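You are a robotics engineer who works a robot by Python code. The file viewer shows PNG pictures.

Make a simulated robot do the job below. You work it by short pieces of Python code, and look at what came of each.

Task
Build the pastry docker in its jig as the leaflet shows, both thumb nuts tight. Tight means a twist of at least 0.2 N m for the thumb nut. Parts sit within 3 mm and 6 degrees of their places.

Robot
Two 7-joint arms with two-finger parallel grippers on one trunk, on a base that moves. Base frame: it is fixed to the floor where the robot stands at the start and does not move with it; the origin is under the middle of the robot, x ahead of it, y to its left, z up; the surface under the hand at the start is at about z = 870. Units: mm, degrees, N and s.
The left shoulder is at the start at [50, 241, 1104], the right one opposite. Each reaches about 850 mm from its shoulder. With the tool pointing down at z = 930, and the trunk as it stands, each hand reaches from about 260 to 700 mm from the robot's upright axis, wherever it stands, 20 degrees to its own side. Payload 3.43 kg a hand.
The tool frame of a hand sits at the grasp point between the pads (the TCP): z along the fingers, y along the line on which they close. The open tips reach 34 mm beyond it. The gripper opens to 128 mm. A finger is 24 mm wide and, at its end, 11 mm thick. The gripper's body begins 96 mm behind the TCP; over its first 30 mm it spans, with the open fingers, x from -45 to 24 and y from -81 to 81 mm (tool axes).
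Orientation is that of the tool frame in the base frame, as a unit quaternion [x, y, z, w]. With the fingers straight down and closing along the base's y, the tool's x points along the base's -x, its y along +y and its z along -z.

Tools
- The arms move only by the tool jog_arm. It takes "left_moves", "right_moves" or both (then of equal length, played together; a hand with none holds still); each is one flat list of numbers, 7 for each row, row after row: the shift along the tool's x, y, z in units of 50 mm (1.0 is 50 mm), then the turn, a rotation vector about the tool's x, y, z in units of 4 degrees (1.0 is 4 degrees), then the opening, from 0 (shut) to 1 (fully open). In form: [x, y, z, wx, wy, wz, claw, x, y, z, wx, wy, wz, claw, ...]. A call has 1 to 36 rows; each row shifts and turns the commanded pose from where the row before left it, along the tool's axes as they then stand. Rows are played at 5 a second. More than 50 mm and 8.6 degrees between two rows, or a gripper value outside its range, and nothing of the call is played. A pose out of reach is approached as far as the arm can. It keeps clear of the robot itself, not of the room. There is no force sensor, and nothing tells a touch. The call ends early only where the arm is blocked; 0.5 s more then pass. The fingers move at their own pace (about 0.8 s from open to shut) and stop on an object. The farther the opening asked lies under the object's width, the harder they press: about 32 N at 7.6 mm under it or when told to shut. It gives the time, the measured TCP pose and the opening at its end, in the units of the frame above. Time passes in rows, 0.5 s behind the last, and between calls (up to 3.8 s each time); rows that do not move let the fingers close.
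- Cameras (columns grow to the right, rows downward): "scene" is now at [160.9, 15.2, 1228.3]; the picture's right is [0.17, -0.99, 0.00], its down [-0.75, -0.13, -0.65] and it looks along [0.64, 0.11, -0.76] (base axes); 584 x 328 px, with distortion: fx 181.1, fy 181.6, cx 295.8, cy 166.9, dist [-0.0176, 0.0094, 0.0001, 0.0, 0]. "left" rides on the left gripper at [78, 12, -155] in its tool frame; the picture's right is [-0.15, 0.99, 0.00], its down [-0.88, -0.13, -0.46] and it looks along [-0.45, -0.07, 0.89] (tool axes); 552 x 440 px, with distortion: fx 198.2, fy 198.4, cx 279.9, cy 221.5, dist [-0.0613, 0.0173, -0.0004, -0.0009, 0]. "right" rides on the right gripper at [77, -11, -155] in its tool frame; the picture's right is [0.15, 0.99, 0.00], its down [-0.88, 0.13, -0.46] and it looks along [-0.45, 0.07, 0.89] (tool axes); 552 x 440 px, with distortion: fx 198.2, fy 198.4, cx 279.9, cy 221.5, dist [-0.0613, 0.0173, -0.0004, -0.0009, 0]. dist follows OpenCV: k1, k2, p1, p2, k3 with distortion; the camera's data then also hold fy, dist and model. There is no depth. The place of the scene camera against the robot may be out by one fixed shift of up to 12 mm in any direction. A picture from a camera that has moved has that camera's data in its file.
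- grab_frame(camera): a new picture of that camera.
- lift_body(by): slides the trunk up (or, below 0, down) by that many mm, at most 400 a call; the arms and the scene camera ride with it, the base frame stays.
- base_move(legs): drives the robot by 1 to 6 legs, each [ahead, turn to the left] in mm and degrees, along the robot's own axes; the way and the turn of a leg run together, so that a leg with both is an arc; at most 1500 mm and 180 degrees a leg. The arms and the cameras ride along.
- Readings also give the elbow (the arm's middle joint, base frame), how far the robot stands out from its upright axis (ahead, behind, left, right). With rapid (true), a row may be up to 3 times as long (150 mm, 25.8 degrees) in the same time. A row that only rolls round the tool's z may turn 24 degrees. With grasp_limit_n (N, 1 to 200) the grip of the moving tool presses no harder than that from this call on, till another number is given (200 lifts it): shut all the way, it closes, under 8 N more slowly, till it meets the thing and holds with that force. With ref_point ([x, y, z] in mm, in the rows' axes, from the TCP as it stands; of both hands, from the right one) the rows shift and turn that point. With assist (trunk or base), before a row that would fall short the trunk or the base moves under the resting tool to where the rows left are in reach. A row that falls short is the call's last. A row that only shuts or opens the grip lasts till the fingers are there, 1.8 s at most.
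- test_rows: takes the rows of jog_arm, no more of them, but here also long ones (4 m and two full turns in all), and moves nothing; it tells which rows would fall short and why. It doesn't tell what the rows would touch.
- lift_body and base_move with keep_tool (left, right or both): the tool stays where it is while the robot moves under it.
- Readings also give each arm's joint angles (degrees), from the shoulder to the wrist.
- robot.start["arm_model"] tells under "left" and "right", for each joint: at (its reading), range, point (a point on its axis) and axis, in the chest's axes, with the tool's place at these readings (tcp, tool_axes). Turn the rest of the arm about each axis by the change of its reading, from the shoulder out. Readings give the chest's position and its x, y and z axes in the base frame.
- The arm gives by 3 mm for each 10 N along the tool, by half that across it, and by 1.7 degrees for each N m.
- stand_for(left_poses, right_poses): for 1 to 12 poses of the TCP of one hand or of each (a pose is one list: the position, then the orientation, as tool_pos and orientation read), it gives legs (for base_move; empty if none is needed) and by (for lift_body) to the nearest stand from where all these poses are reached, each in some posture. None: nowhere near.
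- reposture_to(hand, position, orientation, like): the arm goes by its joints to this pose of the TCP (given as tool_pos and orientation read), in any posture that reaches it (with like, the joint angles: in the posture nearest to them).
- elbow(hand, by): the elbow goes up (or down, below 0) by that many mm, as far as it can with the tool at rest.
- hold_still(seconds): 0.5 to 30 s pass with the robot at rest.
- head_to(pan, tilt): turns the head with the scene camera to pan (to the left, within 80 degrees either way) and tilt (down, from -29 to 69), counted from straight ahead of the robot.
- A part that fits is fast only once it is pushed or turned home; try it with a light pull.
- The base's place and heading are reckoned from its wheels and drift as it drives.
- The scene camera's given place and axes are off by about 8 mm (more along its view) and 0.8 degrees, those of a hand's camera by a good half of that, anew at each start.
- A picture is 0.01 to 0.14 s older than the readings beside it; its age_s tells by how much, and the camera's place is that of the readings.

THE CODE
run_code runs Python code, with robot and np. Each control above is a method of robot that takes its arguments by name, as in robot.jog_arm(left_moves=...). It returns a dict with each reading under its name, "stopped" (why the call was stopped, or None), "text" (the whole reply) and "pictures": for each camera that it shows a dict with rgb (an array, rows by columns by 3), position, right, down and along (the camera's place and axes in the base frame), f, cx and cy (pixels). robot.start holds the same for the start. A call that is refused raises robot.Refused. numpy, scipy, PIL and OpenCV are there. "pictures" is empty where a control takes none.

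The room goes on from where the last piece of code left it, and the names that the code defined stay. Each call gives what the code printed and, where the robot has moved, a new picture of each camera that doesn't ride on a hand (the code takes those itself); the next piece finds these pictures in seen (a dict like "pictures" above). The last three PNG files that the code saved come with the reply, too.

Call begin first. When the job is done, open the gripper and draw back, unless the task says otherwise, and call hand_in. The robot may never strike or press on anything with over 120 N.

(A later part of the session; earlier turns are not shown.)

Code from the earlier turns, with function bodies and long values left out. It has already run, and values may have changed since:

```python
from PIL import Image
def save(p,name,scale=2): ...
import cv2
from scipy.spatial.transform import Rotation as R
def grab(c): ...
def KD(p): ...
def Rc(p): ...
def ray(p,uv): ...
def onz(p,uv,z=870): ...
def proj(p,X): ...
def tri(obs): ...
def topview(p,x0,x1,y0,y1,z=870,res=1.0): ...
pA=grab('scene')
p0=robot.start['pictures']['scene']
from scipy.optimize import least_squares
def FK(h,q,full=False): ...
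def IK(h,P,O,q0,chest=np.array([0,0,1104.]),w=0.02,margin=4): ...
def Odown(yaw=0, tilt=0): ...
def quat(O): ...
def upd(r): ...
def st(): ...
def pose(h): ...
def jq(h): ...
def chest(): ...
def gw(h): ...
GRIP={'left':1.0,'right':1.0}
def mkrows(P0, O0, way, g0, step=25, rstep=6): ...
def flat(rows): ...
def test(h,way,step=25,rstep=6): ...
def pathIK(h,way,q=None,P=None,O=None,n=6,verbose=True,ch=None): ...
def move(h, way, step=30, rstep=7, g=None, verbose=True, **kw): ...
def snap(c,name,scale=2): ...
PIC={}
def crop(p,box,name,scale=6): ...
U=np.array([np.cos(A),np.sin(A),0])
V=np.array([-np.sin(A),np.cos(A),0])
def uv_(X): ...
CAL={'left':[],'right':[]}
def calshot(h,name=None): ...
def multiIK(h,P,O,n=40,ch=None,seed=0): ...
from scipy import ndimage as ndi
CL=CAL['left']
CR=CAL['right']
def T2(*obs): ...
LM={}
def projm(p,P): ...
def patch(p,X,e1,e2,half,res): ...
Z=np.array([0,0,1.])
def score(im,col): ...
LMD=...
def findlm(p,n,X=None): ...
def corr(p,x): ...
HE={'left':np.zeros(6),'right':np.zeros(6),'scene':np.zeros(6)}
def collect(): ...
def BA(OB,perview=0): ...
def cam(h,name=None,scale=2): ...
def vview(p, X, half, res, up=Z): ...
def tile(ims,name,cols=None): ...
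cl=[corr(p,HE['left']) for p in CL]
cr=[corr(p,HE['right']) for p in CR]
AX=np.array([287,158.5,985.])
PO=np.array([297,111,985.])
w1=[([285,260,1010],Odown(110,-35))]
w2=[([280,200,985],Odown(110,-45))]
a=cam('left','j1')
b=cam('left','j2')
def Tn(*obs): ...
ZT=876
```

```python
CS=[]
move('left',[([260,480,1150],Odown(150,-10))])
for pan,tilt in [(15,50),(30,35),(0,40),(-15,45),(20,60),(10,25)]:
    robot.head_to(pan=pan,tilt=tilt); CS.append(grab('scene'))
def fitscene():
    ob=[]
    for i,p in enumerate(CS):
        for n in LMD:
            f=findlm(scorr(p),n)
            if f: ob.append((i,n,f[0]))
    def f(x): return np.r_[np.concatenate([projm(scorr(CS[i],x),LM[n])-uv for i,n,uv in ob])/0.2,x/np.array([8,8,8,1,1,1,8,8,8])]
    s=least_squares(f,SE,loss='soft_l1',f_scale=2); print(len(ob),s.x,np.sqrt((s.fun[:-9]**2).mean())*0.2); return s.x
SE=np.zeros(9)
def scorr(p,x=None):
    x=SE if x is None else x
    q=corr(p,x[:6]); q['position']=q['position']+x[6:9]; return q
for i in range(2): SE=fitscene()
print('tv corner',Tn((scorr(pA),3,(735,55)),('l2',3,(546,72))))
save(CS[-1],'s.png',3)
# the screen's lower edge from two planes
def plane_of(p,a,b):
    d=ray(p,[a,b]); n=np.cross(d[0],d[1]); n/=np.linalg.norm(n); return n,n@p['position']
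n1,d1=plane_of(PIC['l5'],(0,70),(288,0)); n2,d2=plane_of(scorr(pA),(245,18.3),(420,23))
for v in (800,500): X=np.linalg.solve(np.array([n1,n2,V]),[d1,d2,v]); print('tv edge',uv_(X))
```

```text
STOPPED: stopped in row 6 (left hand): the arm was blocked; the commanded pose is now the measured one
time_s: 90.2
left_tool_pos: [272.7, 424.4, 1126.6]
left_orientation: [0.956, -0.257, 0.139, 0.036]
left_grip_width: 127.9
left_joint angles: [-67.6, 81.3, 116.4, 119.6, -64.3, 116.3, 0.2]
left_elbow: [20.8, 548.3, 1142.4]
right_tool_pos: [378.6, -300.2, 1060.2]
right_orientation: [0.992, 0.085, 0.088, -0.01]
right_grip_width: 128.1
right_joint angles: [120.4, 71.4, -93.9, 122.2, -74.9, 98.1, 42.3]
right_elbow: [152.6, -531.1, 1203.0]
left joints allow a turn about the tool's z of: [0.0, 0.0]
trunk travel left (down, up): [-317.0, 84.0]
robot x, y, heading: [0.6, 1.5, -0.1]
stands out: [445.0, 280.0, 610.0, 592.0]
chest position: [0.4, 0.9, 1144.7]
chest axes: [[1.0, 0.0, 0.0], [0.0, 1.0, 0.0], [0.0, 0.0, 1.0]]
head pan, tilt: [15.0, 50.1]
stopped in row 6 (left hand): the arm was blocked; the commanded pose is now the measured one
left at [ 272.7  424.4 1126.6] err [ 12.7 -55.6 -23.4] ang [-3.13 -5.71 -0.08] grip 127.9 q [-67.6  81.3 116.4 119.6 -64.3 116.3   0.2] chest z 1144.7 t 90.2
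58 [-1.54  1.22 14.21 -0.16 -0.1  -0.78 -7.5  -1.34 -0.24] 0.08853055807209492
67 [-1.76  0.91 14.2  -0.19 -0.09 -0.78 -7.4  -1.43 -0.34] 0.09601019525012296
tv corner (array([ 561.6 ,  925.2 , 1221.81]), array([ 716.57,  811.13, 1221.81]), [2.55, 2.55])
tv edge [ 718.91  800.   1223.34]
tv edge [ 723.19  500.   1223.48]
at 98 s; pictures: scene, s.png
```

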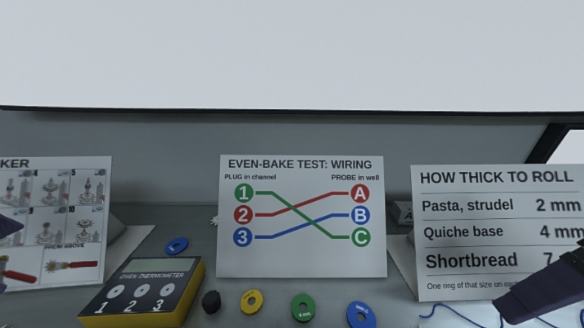

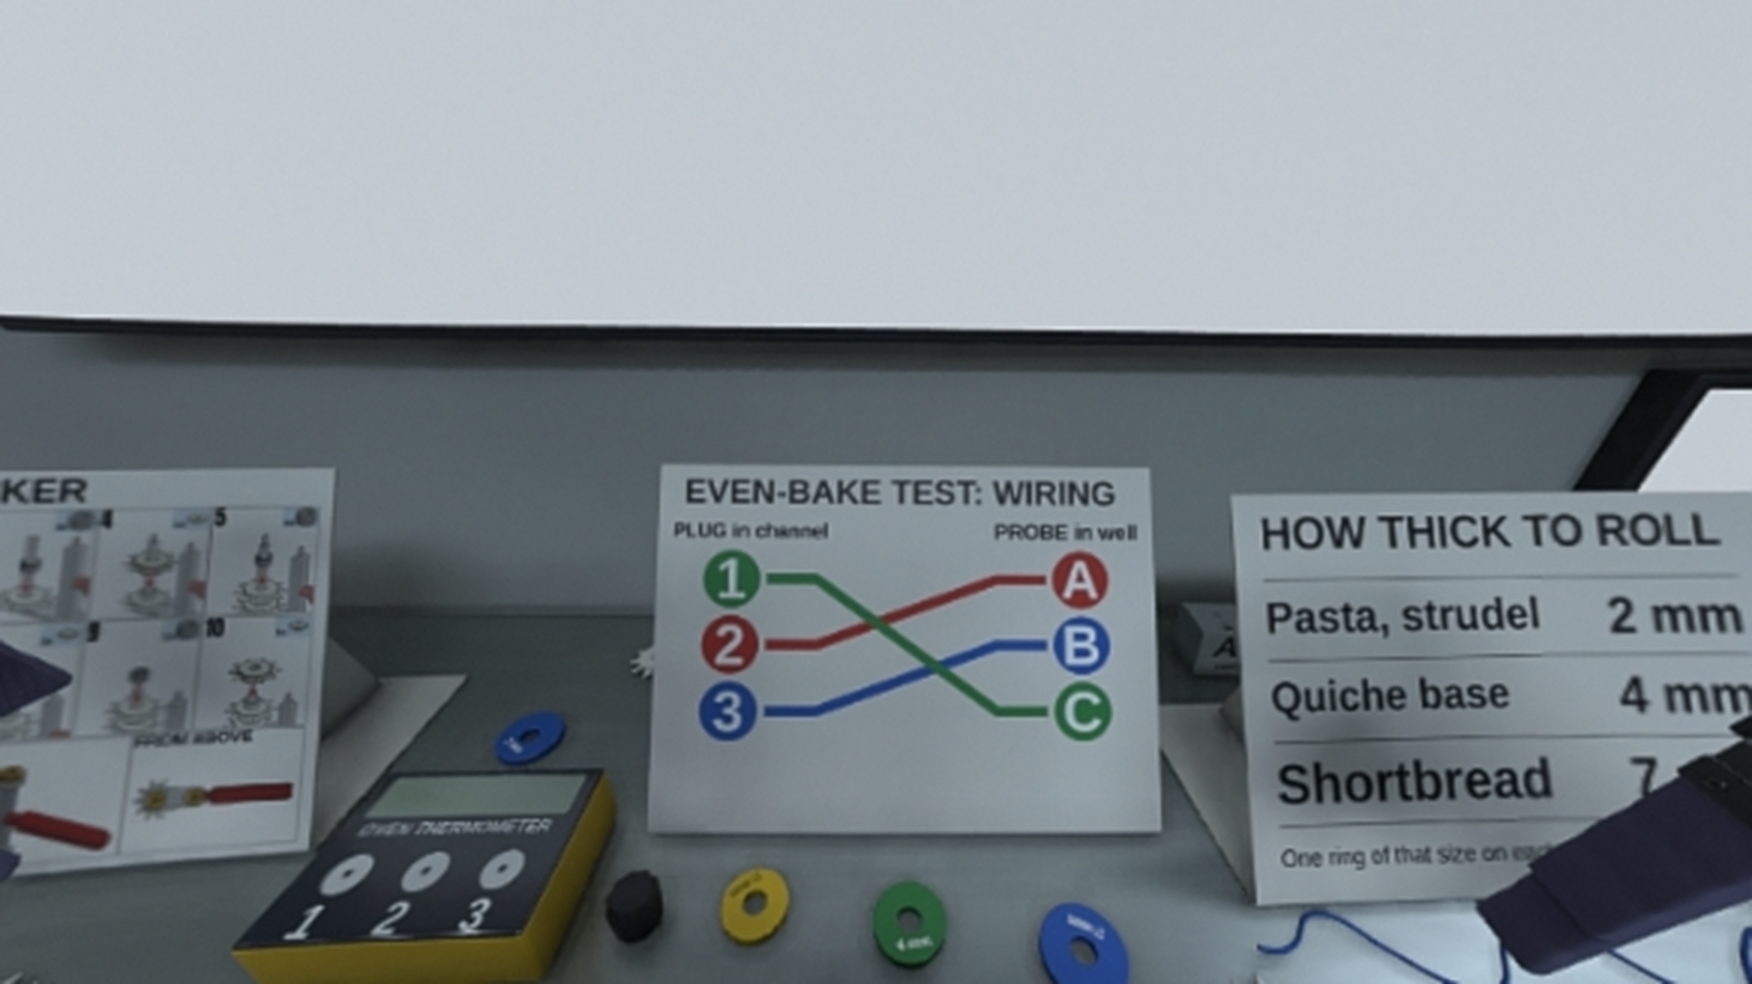

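```python
np.set_printoptions(precision=1)
r=upd(robot.lift_body(by=70)); print(r['text'])
for m,q,el in multiIK('left',[330,300,1120],Odown(150),n=60)[:16]: print(round(m,1),q,el)
```

```text
time_s: 99.1
left_tool_pos: [271.8, 423.9, 1196.0]
left_orientation: [0.956, -0.256, 0.138, 0.036]
left_grip_width: 127.9
left_joint angles: [-67.3, 81.1, 115.8, 119.7, -64.5, 116.2, -0.1]
left_elbow: [16.0, 550.8, 1212.8]
right_tool_pos: [376.6, -299.9, 1128.8]
right_orientation: [0.992, 0.085, 0.088, -0.01]
right_grip_width: 128.1
right_joint angles: [120.1, 71.5, -93.8, 122.4, -75.1, 97.9, 42.4]
right_elbow: [154.5, -528.5, 1275.9]
trunk travel left (down, up): [-387.0, 14.0]
robot x, y, heading: [0.6, 1.5, -0.1]
stands out: [445.0, 280.0, 610.0, 592.0]
chest position: [-0.4, -0.3, 1217.5]
chest axes: [[1.0, 0.0, -0.0001], [0.0, 1.0, -0.0001], [0.0001, 0.0001, 1.0]]
head pan, tilt: [9.9, 25.0]
19.2 [-19.4 117.3  38.2 124.8 -59.8  87.9  17.8] [ 115.4  510.6 1356.9]
19.2 [-23.5 115.2  43.4 124.8 -61.3  90.4  19.2] [ 120.6  515.4 1344.4]
19.2 [-30.5 112.6  51.9 124.8 -63.1  93.9  21. ] [ 128.2  520.9 1326.7]
18.7 [-36.1 111.2  58.6 124.8 -64.3  96.3  22.2] [ 133.5  523.8 1314.7]
16.7 [ 138.4   69.9 -115.   124.8  -65.3   98.3   23.2] [ 138.2  525.7 1304.4]
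14.9 [ 133.    70.6 -108.9  124.8  -66.1  100.1   24. ] [ 142.4  527.  1295.2]
7.9 [110.7  71.4 -83.6 124.8 -69.1 107.1  26.9] [ 159.   528.3 1261.1]
7.8 [110.2  71.4 -83.2 124.8 -69.1 107.2  27. ] [ 159.3  528.3 1260.5]
5.5 [ 160.4   62.8 -141.5  124.8  -59.9   88.1   17.9] [ 115.7  510.9 1356.1]
4.0 [ -2.4 143.    8.9 124.8 -41.2  65.7  -0.8] [  79.6  425.  1465.9]
4.0 [ -2.4 143.    8.9 124.8 -41.2  65.7  -0.8] [  79.6  425.  1465.9]
4.0 [ -2.4 143.    8.9 124.8 -41.2  65.7  -0.8] [  79.6  425.  1465.9]
4.0 [ 161.5   62.1 -143.   124.8  -59.5   87.3   17.4] [ 114.2  509.3 1360. ]
4.0 [  98.5   70.5  -69.9  124.8  109.3 -111.  -151.6] [ 168.6  526.8 1242.2]
4.0 [  98.5   70.5  -69.9  124.8  109.3 -111.  -151.6] [ 168.6  526.8 1242.2]
4.0 [ 98.6  70.5 -69.9 124.8 -70.6 111.   28.5] [ 168.6  526.8 1242.3]
at 99 s; pictures: scene
```

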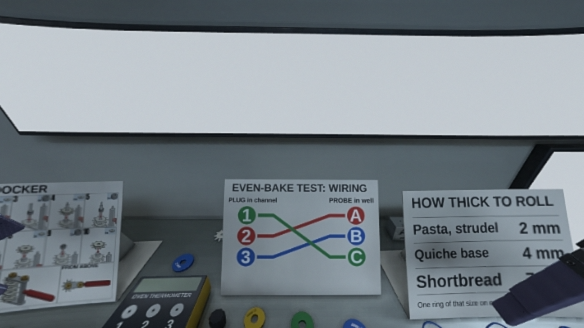

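```python
Pt=np.array([310,250,1200.]); Ot=Odown(150,-20)
q,e,ea=IK('left',Pt,Ot,np.array([130,55,-105,120,-60,100,20.]),chest()); print(q,e,ea)
for s_ in np.linspace(0,1,7):
    P,O,pts=FK('left',jq('left')*(1-s_)+q*s_,True); print(P+chest(),pts[3]+chest())
r=upd(robot.reposture_to(hand='left',position=list(map(float,Pt)),orientation=quat(Ot),like=list(map(float,q)))); print(r['text'])
```

```text
[141.8  74.3 -95.3 132.3 -59.2  95.3  33.1] 0.0027351811526977097 0.0004654242650627088
[ 271.4  424.7 1196.8] [  18.5  550.  1213.9]
[ 286.1  395.1 1183.1] [  33.8  549.6 1186.6]
[ 303.9  351.6 1180. ] [  65.6  547.8 1172.1]
[ 315.8  303.5 1186.1] [ 103.2  544.5 1179.6]
[ 318.2  263.9 1194.1] [ 131.7  540.4 1210.1]
[ 314.8  244.6 1198.4] [ 137.5  536.5 1254.7]
[ 310.  250. 1200.] [ 114.9  533.8 1297.5]
time_s: 106.0
left_tool_pos: [310.4, 250.4, 1199.5]
left_orientation: [0.951, -0.255, 0.171, 0.046]
left_grip_width: 127.9
left_joint angles: [136.4, 74.3, -88.7, 132.1, -59.4, 96.8, 34.0]
left_elbow: [119.9, 533.6, 1288.0]
right_tool_pos: [378.7, -300.1, 1130.3]
right_orientation: [0.992, 0.085, 0.088, -0.01]
right_grip_width: 128.1
right_joint angles: [120.4, 71.3, -93.6, 122.1, -74.7, 98.3, 42.4]
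right_elbow: [151.7, -530.0, 1273.4]
trunk travel left (down, up): [-387.0, 14.0]
robot x, y, heading: [0.6, 1.5, -0.1]
stands out: [445.0, 280.0, 595.0, 591.0]
chest position: [0.1, -0.1, 1214.6]
chest axes: [[1.0, 0.0, 0.0001], [0.0, 1.0, -0.0001], [-0.0001, 0.0001, 1.0]]
head pan, tilt: [9.9, 25.0]
at 106 s; pictures: scene
```

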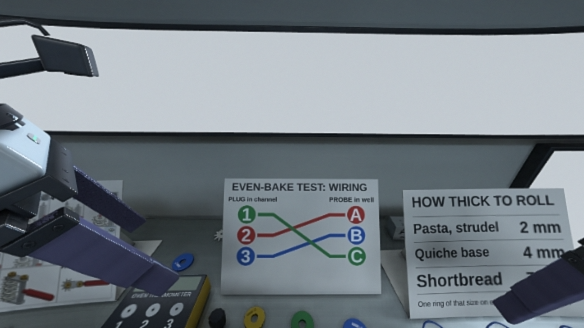

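```python
def grip(h,g,n=1,**kw):
    GRIP[h]=g; r=upd(robot.jog_arm(**{h+'_moves':[0,0,0,0,0,0,g]*n},**kw)); return gw(h)
CAMT={'left':(np.array([78,12,-155.]),),'right':(np.array([77,-11,-155.]),)}
# camera in the tool frame, from the calibrated shots
def camtool(h):
    Ps=[];Rs=[]
    for p in CAL[h]:
        P,O=p['tool']; q=corr(p,HE[h]); Ps.append(O.T@(q['position']-P)); Rs.append(O.T@Rc(q))
    M=R.from_matrix(Rs).mean().as_matrix(); print(h,np.mean(Ps,0),np.std(Ps,0)); 
    d={k:CAL[h][0][k] for k in('f','fy','cx','cy','dist')}; d.update(position=np.mean(Ps,0),right=M[:,0],down=M[:,1],along=M[:,2]); return d
CT={h:camtool(h) for h in('left','right')}
def intool(h,p): d=dict(CT[h]); d['rgb']=p['rgb']; return d
move('left',[([330,330,1120],Odown(170,-20))])
FP={'left':[],'right':[]}
for g in (1,0.7,0.4,0.15,0.0):
    upd(robot.jog_arm(left_moves=[0,0,0,0,0,0,g]*3,right_moves=[0,0,0,0,0,0,g]*3)); GRIP.update(left=g,right=g)
    for h in FP: FP[h].append((gw(h),intool(h,grab(h))))
    print(g,gw('left'),gw('right'))
def draw(im,pts,col=(255,0,0),r=2):
    im=np.ascontiguousarray(im)
    for x,y in np.reshape(pts,(-1,2)): cv2.circle(im,(int(round(x*16)),int(round(y*16))),r*16,col,1,cv2.LINE_AA,4)
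    return im
ex,ey,ez=np.eye(3)
for h in FP:
    ims=[]
    for w,p in FP[h]:
        im,ok,P=patch(p,np.array([0,0,34.]),ey,-ex,80,0.2); im=np.clip(im,0,255).astype('u1')[250:550]
        pts=[((s*y+80)/0.2,(-x+80)/0.2-250) for s in(-1,1) for y in(w/2,w/2+11) for x in(-12,12)]
        ims.append(draw(im,pts))
    tile(ims,'f'+h,2)
```

```text
left [  82.2   11.1 -161. ] [0.5 0.7 0.6]
right [  75.8  -12.6 -166.5] [1.1 0.6 0.8]
left at [ 330.6  328.7 1121. ] err [ 0.6 -1.3  1. ] ang [0.  0.6 0.1] grip 127.9 q [127.1  89.3 -94.7 136.9 -77.8  96.3  39.3] chest z 1214.6 t 107.3
1 127.9 128.1
0.7 89.9 90.3
0.4 51.0 50.9
0.15 19.1 18.8
0.0 0.0 0.0
at 113 s; pictures: scene, fleft.png, fright.png
```

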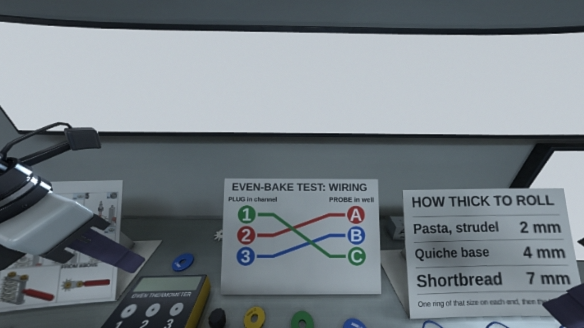

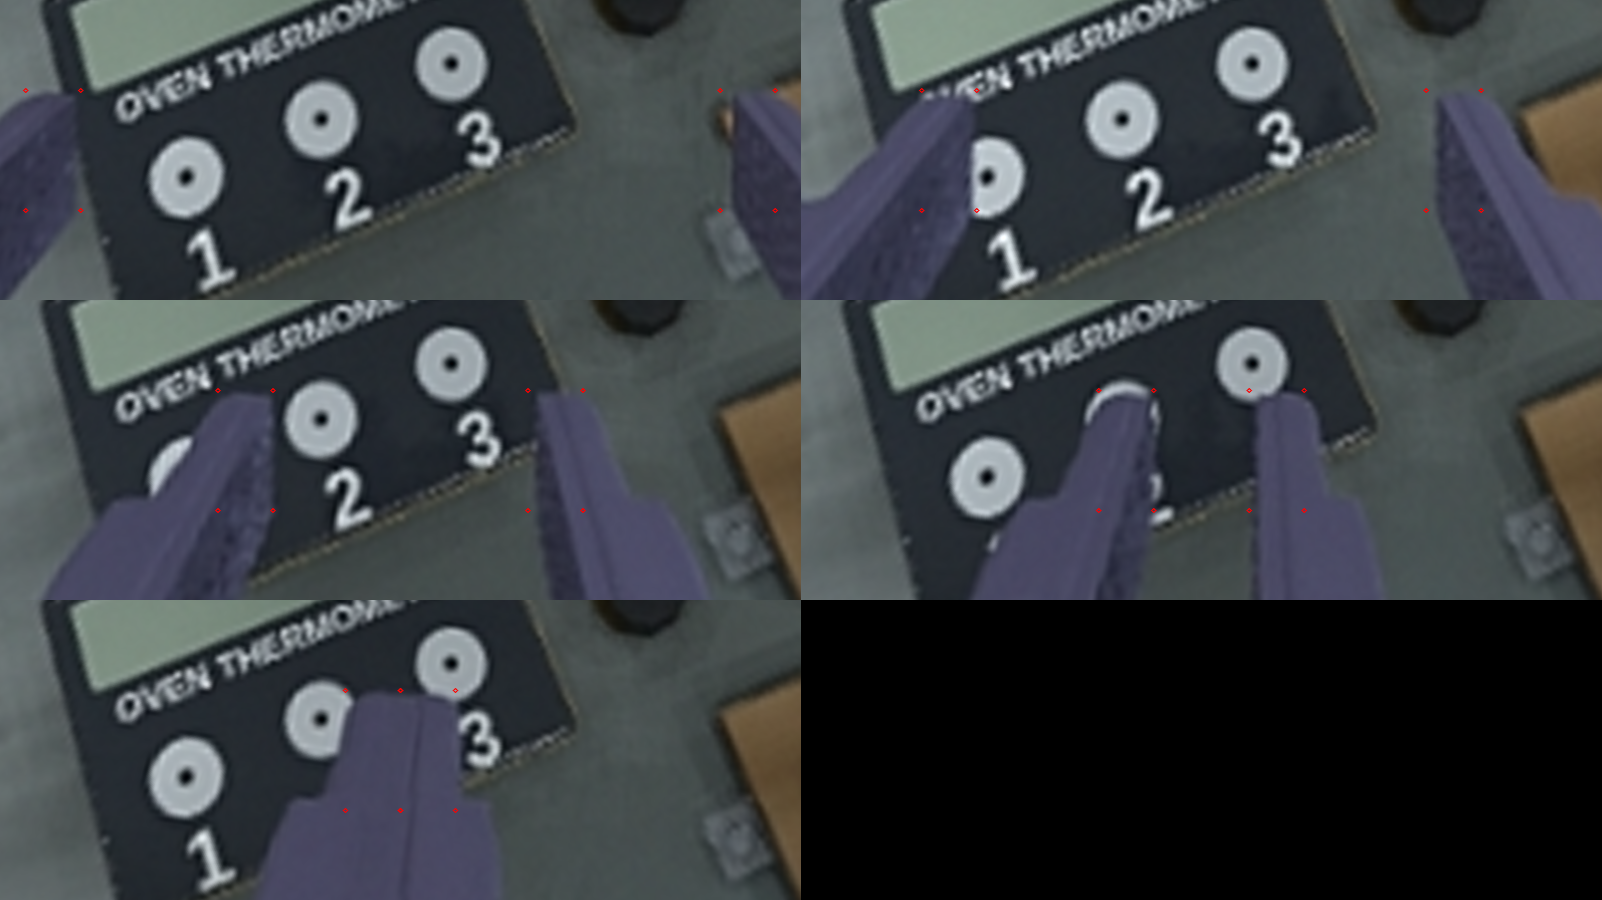

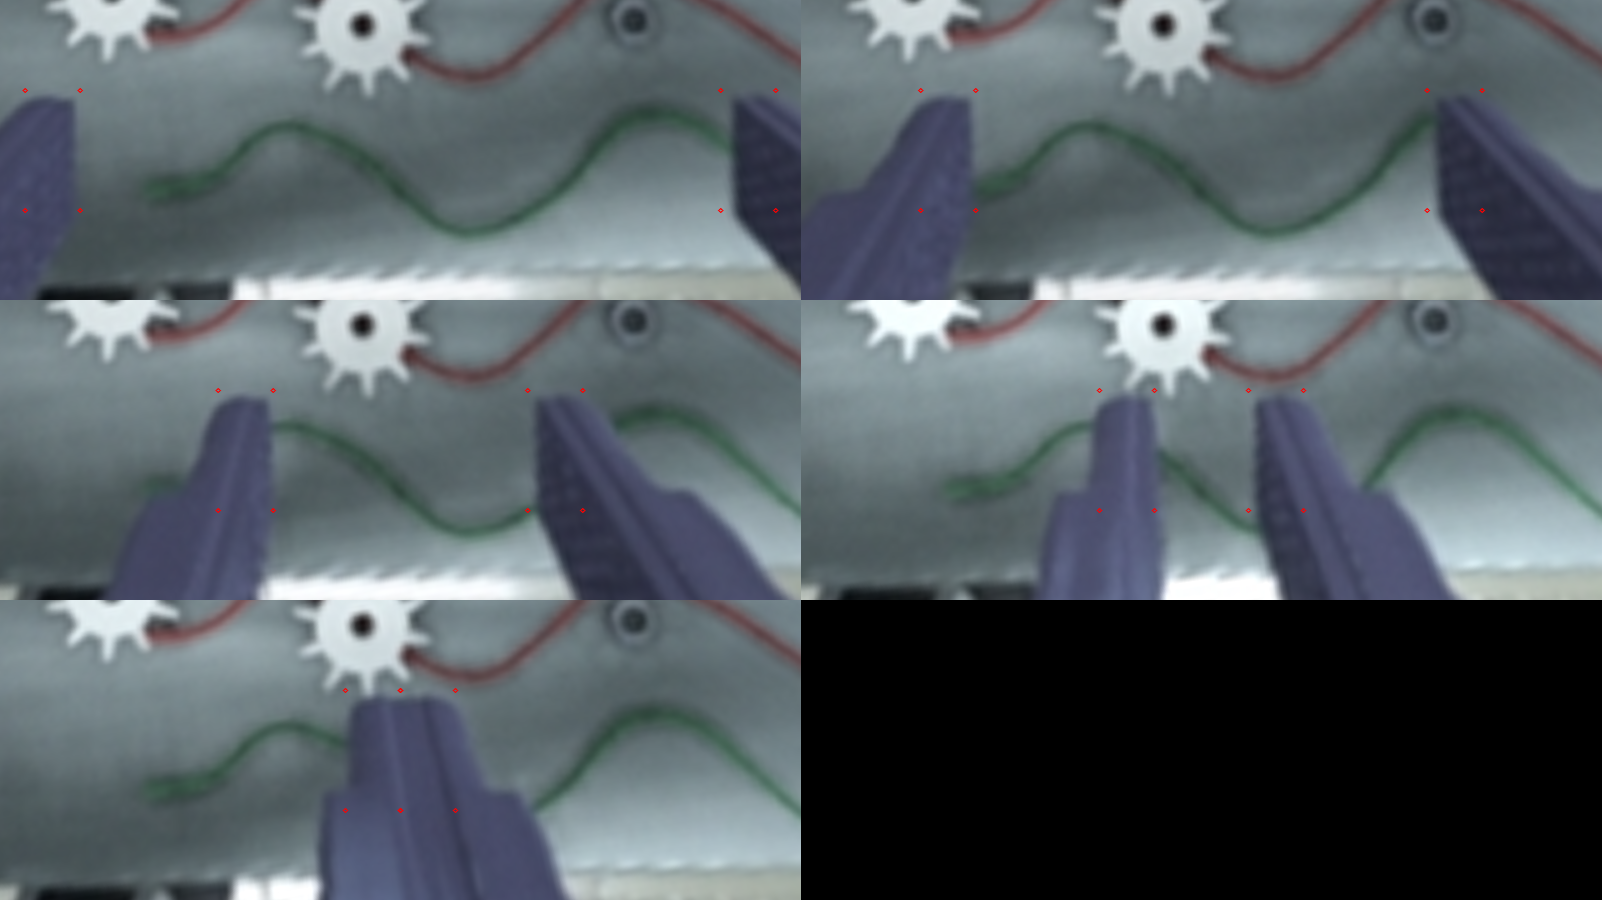

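```python
np.set_printoptions(precision=2)
def pnp(p,h,names=None):
    ob=[(n,f[0]) for n in (names or LMD) for f in [findlm(p,n)] if f]
    if len(ob)<3: return None
    def f(x): return np.r_[np.concatenate([projm(corr(p,x),LM[n])-uv for n,uv in ob])/0.1,x/np.array([1,1,1,.1,.1,.1])]
    s=least_squares(f,np.zeros(6)); return corr(p,s.x),len(ob)
def toolfromcam(h,p):
    O=Rc(p)@Rc(CT[h]).T; return p['position']-O@CT[h]['position'],O
def jog(h,d=(0,0,0),rot=(0,0,0),n=1,g=None,**kw):
    # relative shift in base axes (mm) and turn about base axes (deg)
    P,O=pose(h)
    if g is not None: GRIP[h]=g
    rows=[];Ok=O.copy(); w=O.T@np.array(rot,float)/n
    for k in range(n):
        rows.append(list(Ok.T@np.array(d,float)/n/50)+list(w/4)+[GRIP[h]]); Ok=Ok@R.from_rotvec(w,degrees=True).as_matrix()
    return upd(robot.jog_arm(**{h+'_moves':flat(rows)},**kw))
move('left',[([330,200,1080],Odown(170,-10))],g=0.6)
for d in [(0,0,0),(0,0,0),(0.3,0,0),(0.3,0,0),(1,0,0),(1,0,0),(0,2,0),(0,2,0),(0,0,-2),(0,0,-2),(-2.6,-4,4)]:
    jog('left',d); p=cam('left'); q,n=pnp(p,'left')
    print(d,'read',pose('left')[0],'cam',toolfromcam('left',p)[0],'pnp',toolfromcam('left',q)[0],n,chest())
```

```text
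left at [ 328.4  203.  1078.5] err [-1.6  3.  -1.5] ang [ 0.52 -0.18 -0.09] grip 76.3 q [ 123.    58.5 -101.9  137.8  -76.    85.3   67.6] chest z 1215.7 t 114.5
(0, 0, 0) read [ 328.6  202.6 1078.4] cam [ 327.71  201.1  1078.87] pnp [ 327.24  201.43 1078.4 ] 9 [  -0.1    0.8 1215.7]
(0, 0, 0) read [ 328.5  202.8 1078.4] cam [ 327.74  201.26 1078.86] pnp [ 327.14  201.66 1078.46] 9 [  -0.1    0.9 1215.7]
(0.3, 0, 0) read [ 328.3  203.1 1078.3] cam [ 328.08  201.86 1079.05] pnp [ 328.11  201.9  1078.6 ] 9 [  -0.1    0.9 1215.7]
(0.3, 0, 0) read [ 328.2  203.1 1078.2] cam [ 328.07  201.81 1078.96] pnp [ 328.11  201.94 1078.45] 9 [  -0.1    0.9 1215.7]
(1, 0, 0) read [ 330.1  200.7 1079.6] cam [ 329.1   200.04 1079.64] pnp [ 329.3   201.09 1079.38] 9 [  -0.1    0.9 1215.7]
(1, 0, 0) read [ 331.1  200.3 1079.3] cam [ 330.59  201.27 1079.92] pnp [ 330.28  201.23 1079.56] 9 [  -0.1    0.9 1215.7]
(0, 2, 0) read [ 330.7  203.4 1079.2] cam [ 328.89  203.66 1078.8 ] pnp [ 329.9   203.42 1079.39] 9 [  -0.1    1.  1215.7]
(0, 2, 0) read [ 329.4  205.1 1079.4] cam [ 329.52  204.76 1079.24] pnp [ 329.51  205.51 1079.39] 9 [  -0.2    1.  1215.7]
(0, 0, -2) read [ 330.2  205.5 1077.4] cam [ 330.2   204.99 1076.67] pnp [ 329.76  205.43 1076.94] 9 [  -0.1    0.9 1215.7]
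(0, 0, -2) read [ 329.4  205.5 1075. ] cam [ 329.48  205.77 1074.88] pnp [ 329.64  205.47 1074.69] 9 [  -0.1    0.9 1215.7]
(-2.6, -4, 4) read [ 328.4  201.9 1079.9] cam [ 326.47  200.61 1079.62] pnp [ 327.58  201.23 1079.13] 9 [  -0.1    0.7 1215.7]
at 119 s; pictures: scene
```

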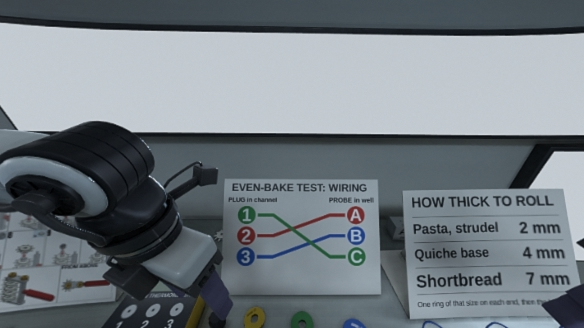

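```python
np.set_printoptions(precision=1)
EST={h:list(pose(h)) for h in('left','right')}
def fuse(h,P,O,k,ka=None):
    ka=k if ka is None else ka
    EST[h][0]=EST[h][0]+k*(P-EST[h][0]); EST[h][1]=R.from_rotvec(ka*R.from_matrix(O@EST[h][1].T).as_rotvec()).as_matrix()@EST[h][1]
def resync(hs=('left','right')):
    for h in hs:
        EST[h]=list(pose(h)); fuse(h,*toolfromcam(h,cam(h)),0.6)
class Halt(Exception): pass
def move(h,way,step=30,rstep=7,g=None,verbose=True,check=True,k=0.25,**kw):
    P,O=EST[h]
    if g is not None: GRIP[h]=g
    w=[]
    for x in way:
        if len(x)==3: GRIP[h]=x[2]
        w.append((np.array(x[0],float),x[1],GRIP[h]))
    rows=mkrows(P,O,w,GRIP[h],step,rstep)
    if check:
        t=robot.test_rows(**{h+'_moves':flat(mkrows(P,O,w,GRIP[h],1e4,170))})['text']
        if 'every row is in reach' not in t: raise Halt(t)
    for i in range(0,len(rows),36):
        r=upd(robot.jog_arm(**{h+'_moves':flat(rows[i:i+36])},**kw))
        if r['stopped'] or 'short' in r['text']:
            print(r['text']); resync([h]); raise Halt('stopped')
    EST[h]=[w[-1][0].copy(),w[-1][1].copy()]
    P,O=pose(h); e=P-w[-1][0]; ea=R.from_matrix(O@w[-1][1].T).as_rotvec(degrees=True)
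    if k: fuse(h,P,O,k)
    if verbose: print(h,'at',P,'err',e,'ang',np.round(ea,2).tolist(),'grip',gw(h),'q',jq(h),'cz',chest()[2],'t',r['time_s'])
    return r
def rel(h,d,**kw):
    kw.setdefault('k',0); kw.setdefault('check',False)
    return move(h,[(EST[h][0]+np.array(d,float),EST[h][1])],**kw)
resync()
robot.head_to(pan=18,tilt=22)
ims=[];GP=[]
for yaw in (108,198):
    move('left',[([430,110,1090],Odown(yaw))],g=0.35)
    p=scorr(grab('scene')); GP.append(p); P,O=EST['left']
    e1=np.cross([np.cos(np.radians(18)),np.sin(np.radians(18)),0],Z)
    im,ok,_=patch(p,P+[0,0,140],e1,-Z,200,0.5); im=np.ascontiguousarray(np.clip(im,0,255).astype('u1'))
    for s_ in range(-200,201,50):
        cv2.line(im,(int((s_+200)*2),0),(int((s_+200)*2),800),(255,255,0),1)
    for zz in range(-50,340,50):
        y=int((140-zz+200)*2); cv2.line(im,(0,y),(800,y),(255,255,0),1); cv2.putText(im,str(zz),(2,y-3),0,0.5,(255,0,0),1)
    ims.append(im)
tile(ims,'g')
```

```text
left at [ 429.2  110.7 1089.8] err [-0.8  0.7 -0.2] ang [-0.1, 0.64, -0.34] grip 45.3 q [112.1  31.1 -97.5 101.1 -70.1  90.6  -3.5] cz 1213.8 t 122.7
left at [ 430.9  109.9 1087.7] err [ 0.9 -0.1 -2.3] ang [-0.1, -0.13, -0.05] grip 45.3 q [ 119.2   29.7 -106.4  101.3  -65.5   84.3   84.8] cz 1214.3 t 125.7
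at 126 s; pictures: scene, g.png
```

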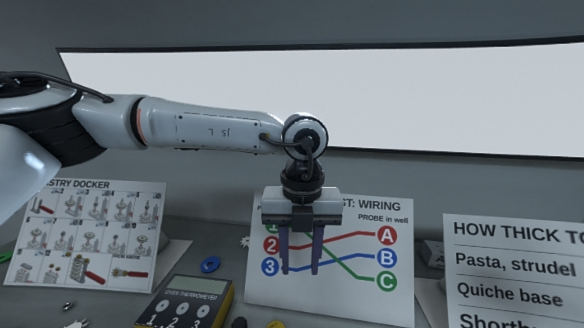

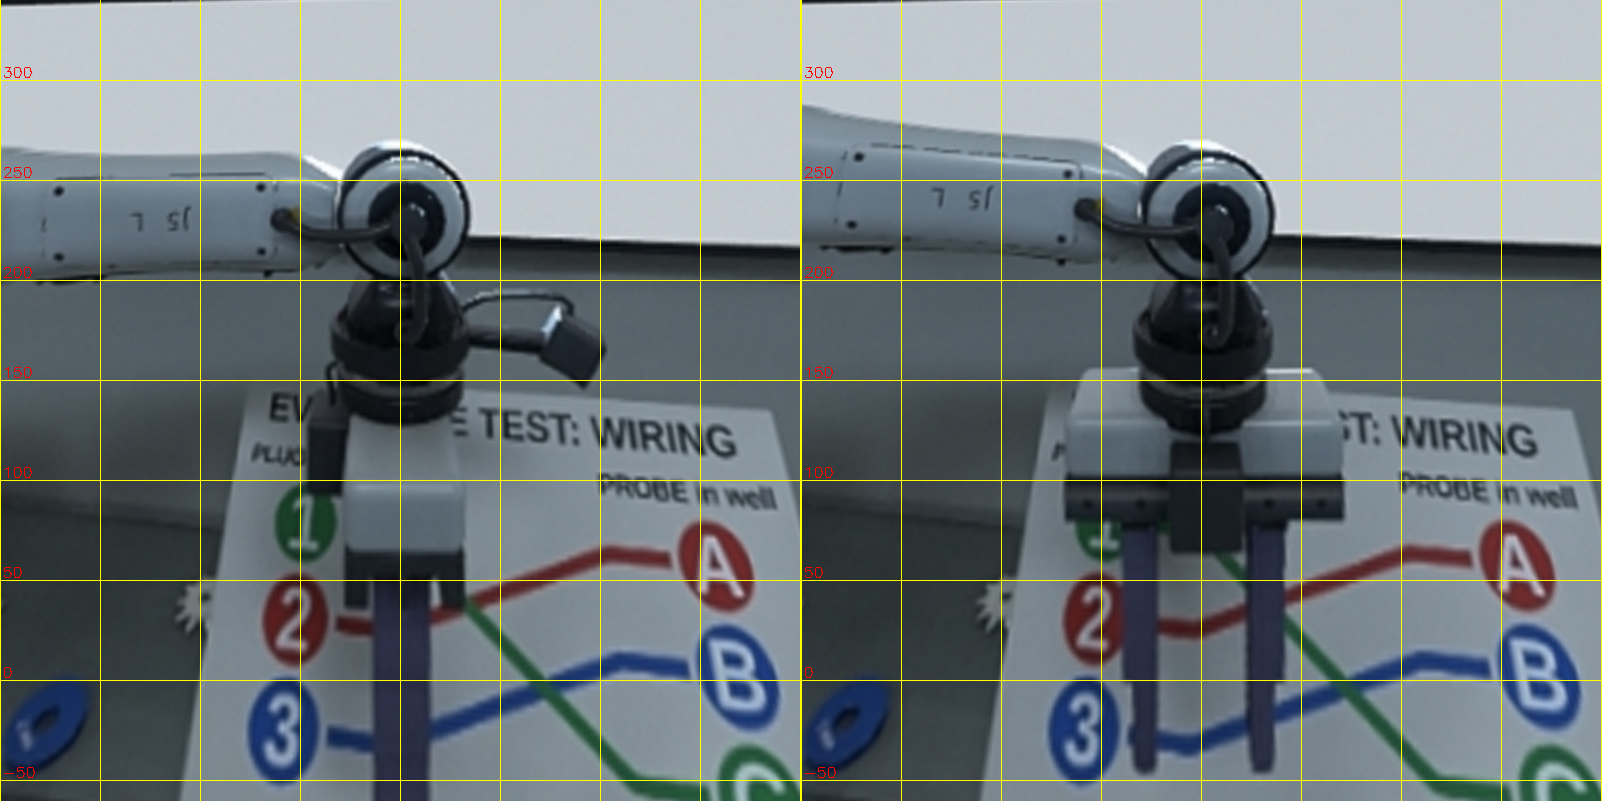

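```python
def B(u,v,z): return u*U+v*V+z*Z
YB=10.2
move('left',[([400,330,1180],Odown(170,-10))])
upd(robot.lift_body(by=-70)); resync(); print(chest())
robot.head_to(pan=-10,tilt=52)
move('right',[(B(356,-250,1060),Odown(YB-180))],g=0.6); move('right',[(B(356,-250,965),Odown(YB-180))]); a=cam('right','w1a')
move('right',[(B(356,-250,965),Odown(YB-90))]); b=cam('right','w1b')
def top(p,X,half,res,grid=0):
    im,ok,_=patch(p,np.array(X,float),-V,-U,half,res); im=np.ascontiguousarray(np.clip(im,0,255).astype('u1')); return im
save(b,'w.png',2)
tile([top(a,B(356,-250,882),50,0.15),top(b,B(356,-250,882),50,0.15)],'wz')
```

```text
left at [ 399.8  330.3 1179.6] err [-0.2  0.3 -0.4] ang [-0.06, -0.13, -0.03] grip 45.3 q [ 132.    68.5 -101.4  110.7  -71.1  102.    33.6] cz 1215.8 t 127.8
[   0.8    0.4 1147.5]
right at [ 394.  -182.1 1059.3] err [-0.6  0.9 -0.7] ang [-0.24, 0.09, -0.1] grip 76.6 q [117.4  44.8 -94.9 110.4 -66.7  97.   56.1] cz 1146.3 t 131.8
right at [ 394.1 -182.8  963.7] err [-0.5  0.2 -1.3] ang [-0.02, 0.23, 0.01] grip 76.6 q [ 107.3   46.8 -100.   116.6  -78.2   87.3   58.3] cz 1146.4 t 133.1
right at [ 393.4 -183.3  963.2] err [-1.2 -0.3 -1.8] ang [0.18, -0.15, 0.35] grip 76.6 q [103.2  47.7 -95.6 117.2 -80.3  89.5 -31.5] cz 1148.9 t 136.1
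at 136 s; pictures: scene, w.png, wz.png
```

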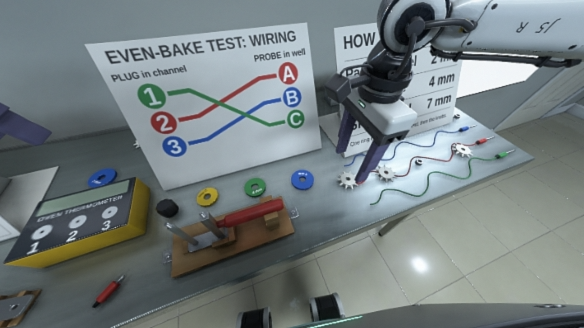

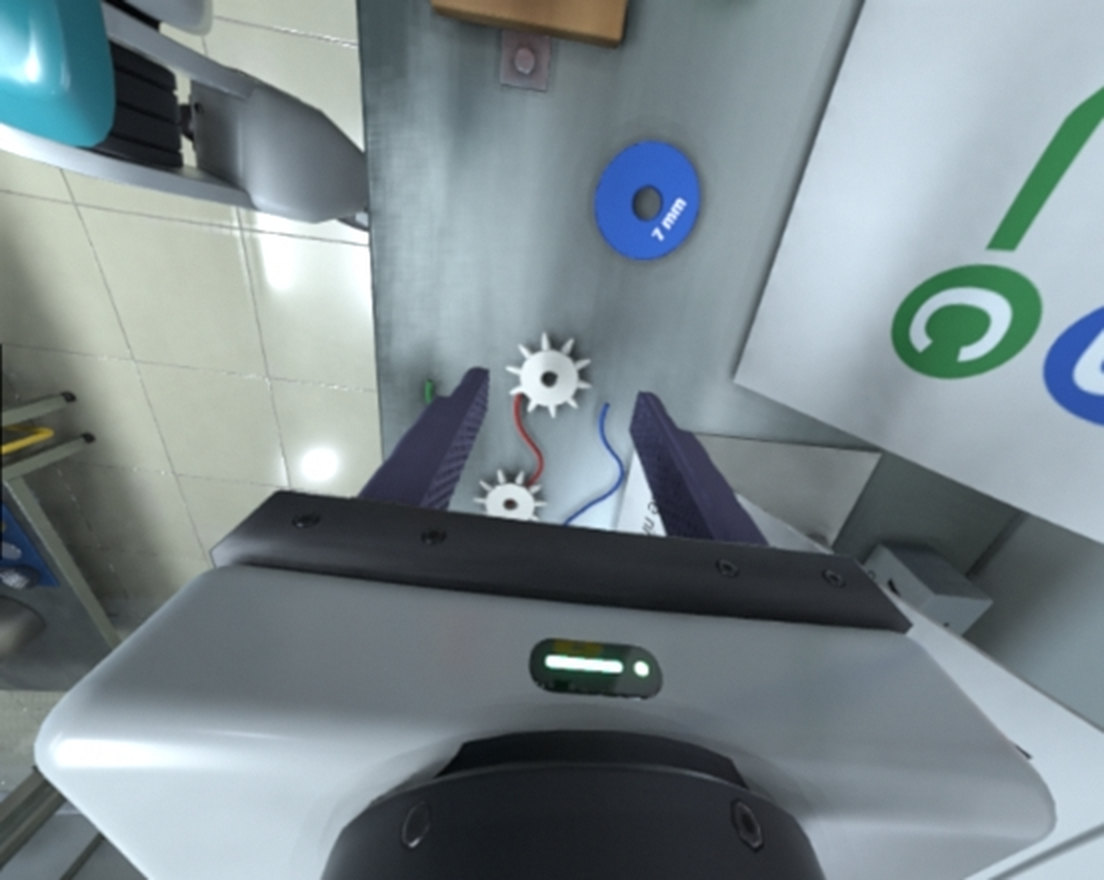

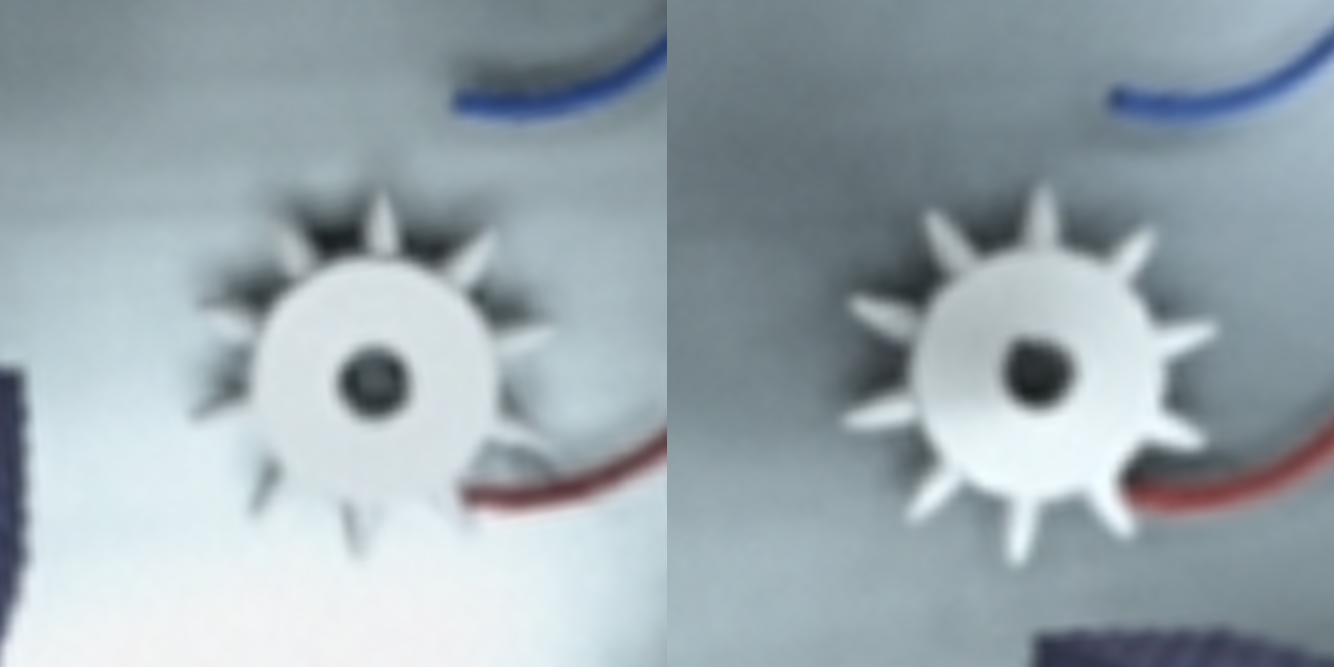

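```python
def circ(p,X,r,sign=0,dr=2.0,e1=None,e2=None,ang=None,iters=3,col=None,fixr=False):
    # fit a circle edge in the plane through X; sign +1: brighter outside, -1: darker outside, 0: either
    e1=np.array([1.,0,0]) if e1 is None else e1; e2=np.array([0,1.,0]) if e2 is None else e2
    X=np.array(X,float); g=p['rgb'].astype('f4'); g=g.mean(2) if col is None else score(g,col).astype('f4')
    th=np.radians(np.arange(0,360,5) if ang is None else np.asarray(ang,float))
    for it in range(iters):
        rs=np.arange(-dr,dr+1e-6,0.1)+r
        D=np.cos(th)[:,None]*e1+np.sin(th)[:,None]*e2
        uv=projm(p,X+D[:,None,:]*rs[None,:,None])
        pr=ndi.map_coordinates(g,[uv[...,1],uv[...,0]],order=3,mode='nearest')
        gr=ndi.gaussian_filter1d(pr,3,axis=1,order=1,mode='nearest'); gr=np.abs(gr) if sign==0 else gr*sign
        k=gr.argmax(1); w=np.clip(gr.max(1),0,None); w=np.minimum(w,np.median(w)*1.2); w[(k==0)|(k==len(rs)-1)]=0; w=w/(w.max()+1e-9)
        pts=np.c_[np.cos(th),np.sin(th)]*rs[k][:,None]
        s=least_squares(lambda x:np.r_[w*(np.hypot(*(pts-x[:2]).T)-x[2]),(x[2]-r)*(30 if fixr else 0.05)],[0,0,r],loss='cauchy',f_scale=0.2)
        X=X+s.x[0]*e1+s.x[1]*e2; r=s.x[2]
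    return X,r,float(np.median(np.abs(s.fun[:-1])))
def tric(ps,Xs): 
    return tri([(p,projm(p,X)) for p,X in zip(ps,Xs)])
np.set_printoptions(precision=2)
X0=B(356-7,-250-6,882)
for rr,sg in [(5.5,1),(18.5,-1)]:
    f=[circ(p,X0,rr,sg) for p in (a,b)]; print([(uv_(x[0]),round(x[1],2),round(x[2],2)) for x in f]); X,e=tric((a,b),[x[0] for x in f]); print(uv_(X),e)
def spikephase(p,X,e1=np.array([1.,0,0]),e2=np.array([0,1.,0]),ang=None):
    th=np.radians(np.arange(0,360,1.)); rs=np.arange(21,25.1,0.5); D=np.cos(th)[:,None]*e1+np.sin(th)[:,None]*e2
    uv=projm(p,X+D[:,None,:]*rs[None,:,None]); pr=ndi.map_coordinates(p['rgb'].astype('f4').mean(2),[uv[...,1],uv[...,0]],order=1).mean(1)
    c=np.sum((pr-pr.mean())*np.exp(10j*th)); return np.degrees(np.angle(c))/10,abs(c)/360
print([spikephase(p,X-[0,0,4]) for p in (a,b)])
for n in ('Y','G','B'): print(n,LM[n])
f=[circ(p,LM['B']+[0,0,3],8,0,col='B') for p in (b,cr[7],cr[8],cr[9],cl[3])]; print([(x[0],round(x[1],2)) for x in f])
```

```text
[(array([ 348.58, -256.12,  882.  ]), np.float64(5.2), 0.08), (array([ 350.04, -255.65,  882.  ]), np.float64(5.12), 0.08)]
[ 349.66 -255.46  884.14] [0.58, 0.58]
[(array([ 348.65, -256.19,  882.  ]), np.float64(18.64), 0.1), (array([ 349.98, -255.54,  882.  ]), np.float64(19.0), 0.1)]
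[ 349.6  -255.54  883.69] [0.62, 0.62]
[(np.float64(5.307533002376484), np.float64(6.221267801447341)), (np.float64(6.352111368661157), np.float64(27.55359901823681))]
Y [394.77 153.1  879.4 ]
G [404.46  42.07 879.74]
B [408.05 -76.83 879.54]
[(array([408.64, -76.74, 882.54]), np.float64(8.0)), (array([407.95, -74.96, 882.54]), np.float64(7.86)), (array([408.22, -76.85, 882.54]), np.float64(8.15)), (array([408.07, -78.75, 882.54]), np.float64(7.66)), (array([407.62, -75.38, 882.54]), np.float64(8.08))]
at 136 s; pictures: none, as the robot has not moved
```

```python
W1=X.copy(); O1=Odown(-66.2)
move('right',[([W1[0],W1[1],935],O1)],g=0.56)
move('right',[([W1[0],W1[1],917],O1)],step=10,k=0.3)
log=[]
def relz(p,pts):
    # apparent places of fixed points in the camera frame
    return np.array([projm(p,x) for x in pts])
for i in range(11):
    p=cam('right'); f=circ(p,W1,5.2,1); fb=findlm(p,'B')
    log.append((EST['right'][0][2],pose('right')[0][2],toolfromcam('right',p)[0][2],*projm(p,f[0]),*fb[0]))
    print(np.array(log[-1]))
    if i==10 or (i>3 and log[-1][2]-log[-1][0]>1.8): break
    rel('right',(0,0,-1),verbose=False)
save(p,'w.png',2)
```

```text
right at [ 390.5 -189.6  932.6] err [ 1.17 -0.01 -2.4 ] ang [0.0, 0.0, 0.28] grip 71.8 q [ 99.3  49.4 -97.  118.9 -84.6  87.  -45.1] cz 1148.9 t 137.0
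right at [ 389.6 -188.6  916.3] err [ 0.27  0.99 -0.7 ] ang [0.06, 0.1, 0.19] grip 71.8 q [ 97.4  49.1 -98.  119.1 -86.9  85.5 -44.5] cz 1148.9 t 138.1
[916.79 916.3  917.35 278.84 199.52 362.76 112.04]
[915.79 915.8  915.21 278.32 200.76 363.17 112.07]
[914.79 914.4  914.33 277.79 202.44 363.67 112.09]
[913.79 914.3  914.33 277.95 201.69 363.72 112.11]
[912.79 913.7  913.47 278.55 200.81 363.8  112.08]
[911.79 913.6  913.48 279.08 200.74 363.74 112.07]
[910.79 913.5  913.31 277.15 201.5  363.64 112.07]
at 140 s; pictures: scene, w.png
```

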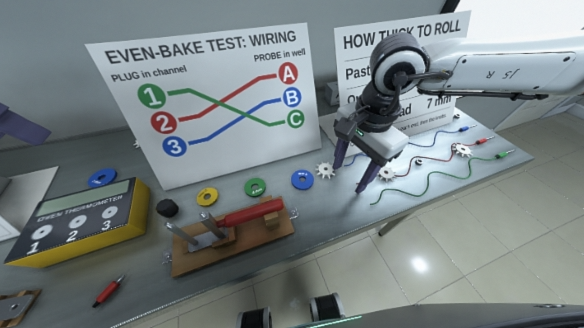

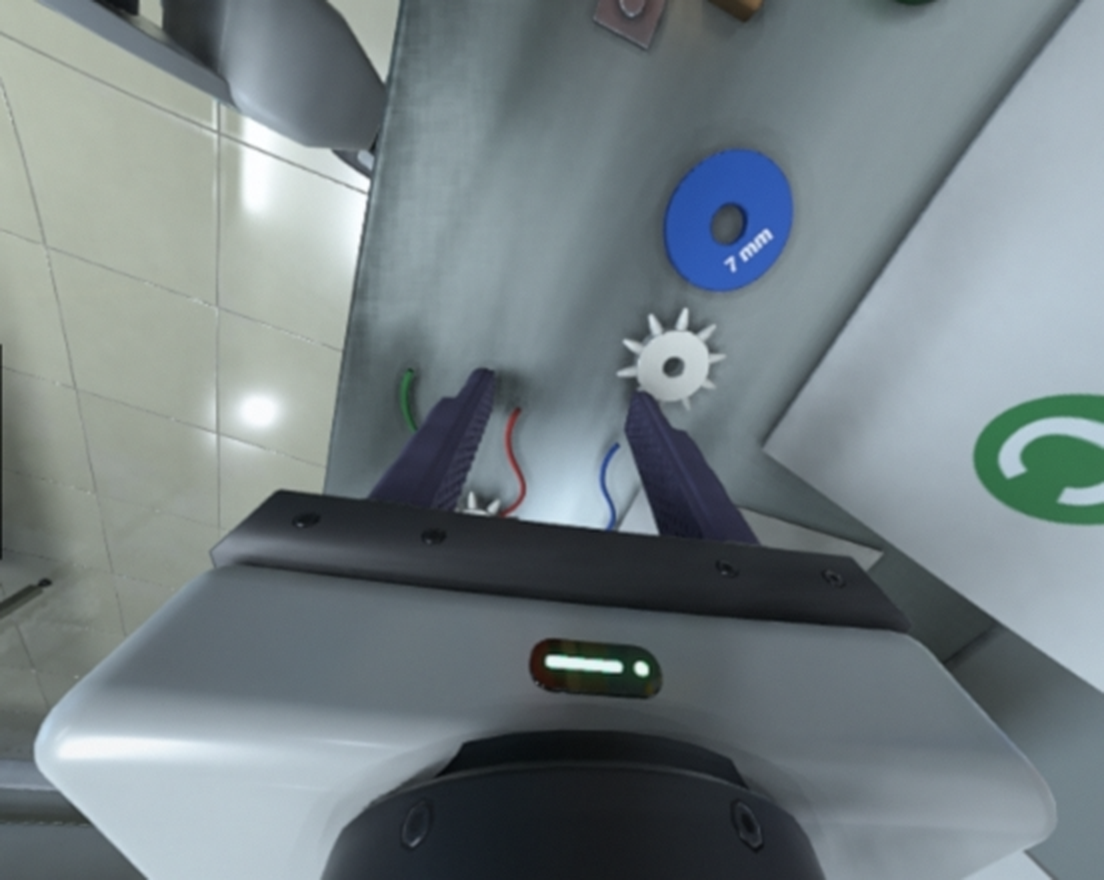

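```python
pc=p
rel('right',(0,0,6),step=2); p6=cam('right')
move('right',[(B(356,-250,965),Odown(YB-90))],step=15); c=cam('right','w1c')
tile([top(q,B(356,-270,879),120,0.3) for q in (b,pc,p6,c)],'wz',2)
```

```text
right at [ 388.9 -189.1  917.8] err [-0.51  0.19  1.01] ang [0.14, 0.0, 0.13] grip 71.7 q [ 97.4  49.2 -97.8 119.2 -86.9  85.5 -44.4] cz 1148.9 t 141.1
right at [ 393.2 -183.1  965. ] err [-1.44 -0.09  0.  ] ang [0.1, -0.23, -0.06] grip 71.7 q [103.3  47.6 -95.4 117.1 -80.1  89.7 -31.1] cz 1148.3 t 142.3
at 142 s; pictures: scene, wz.png
```

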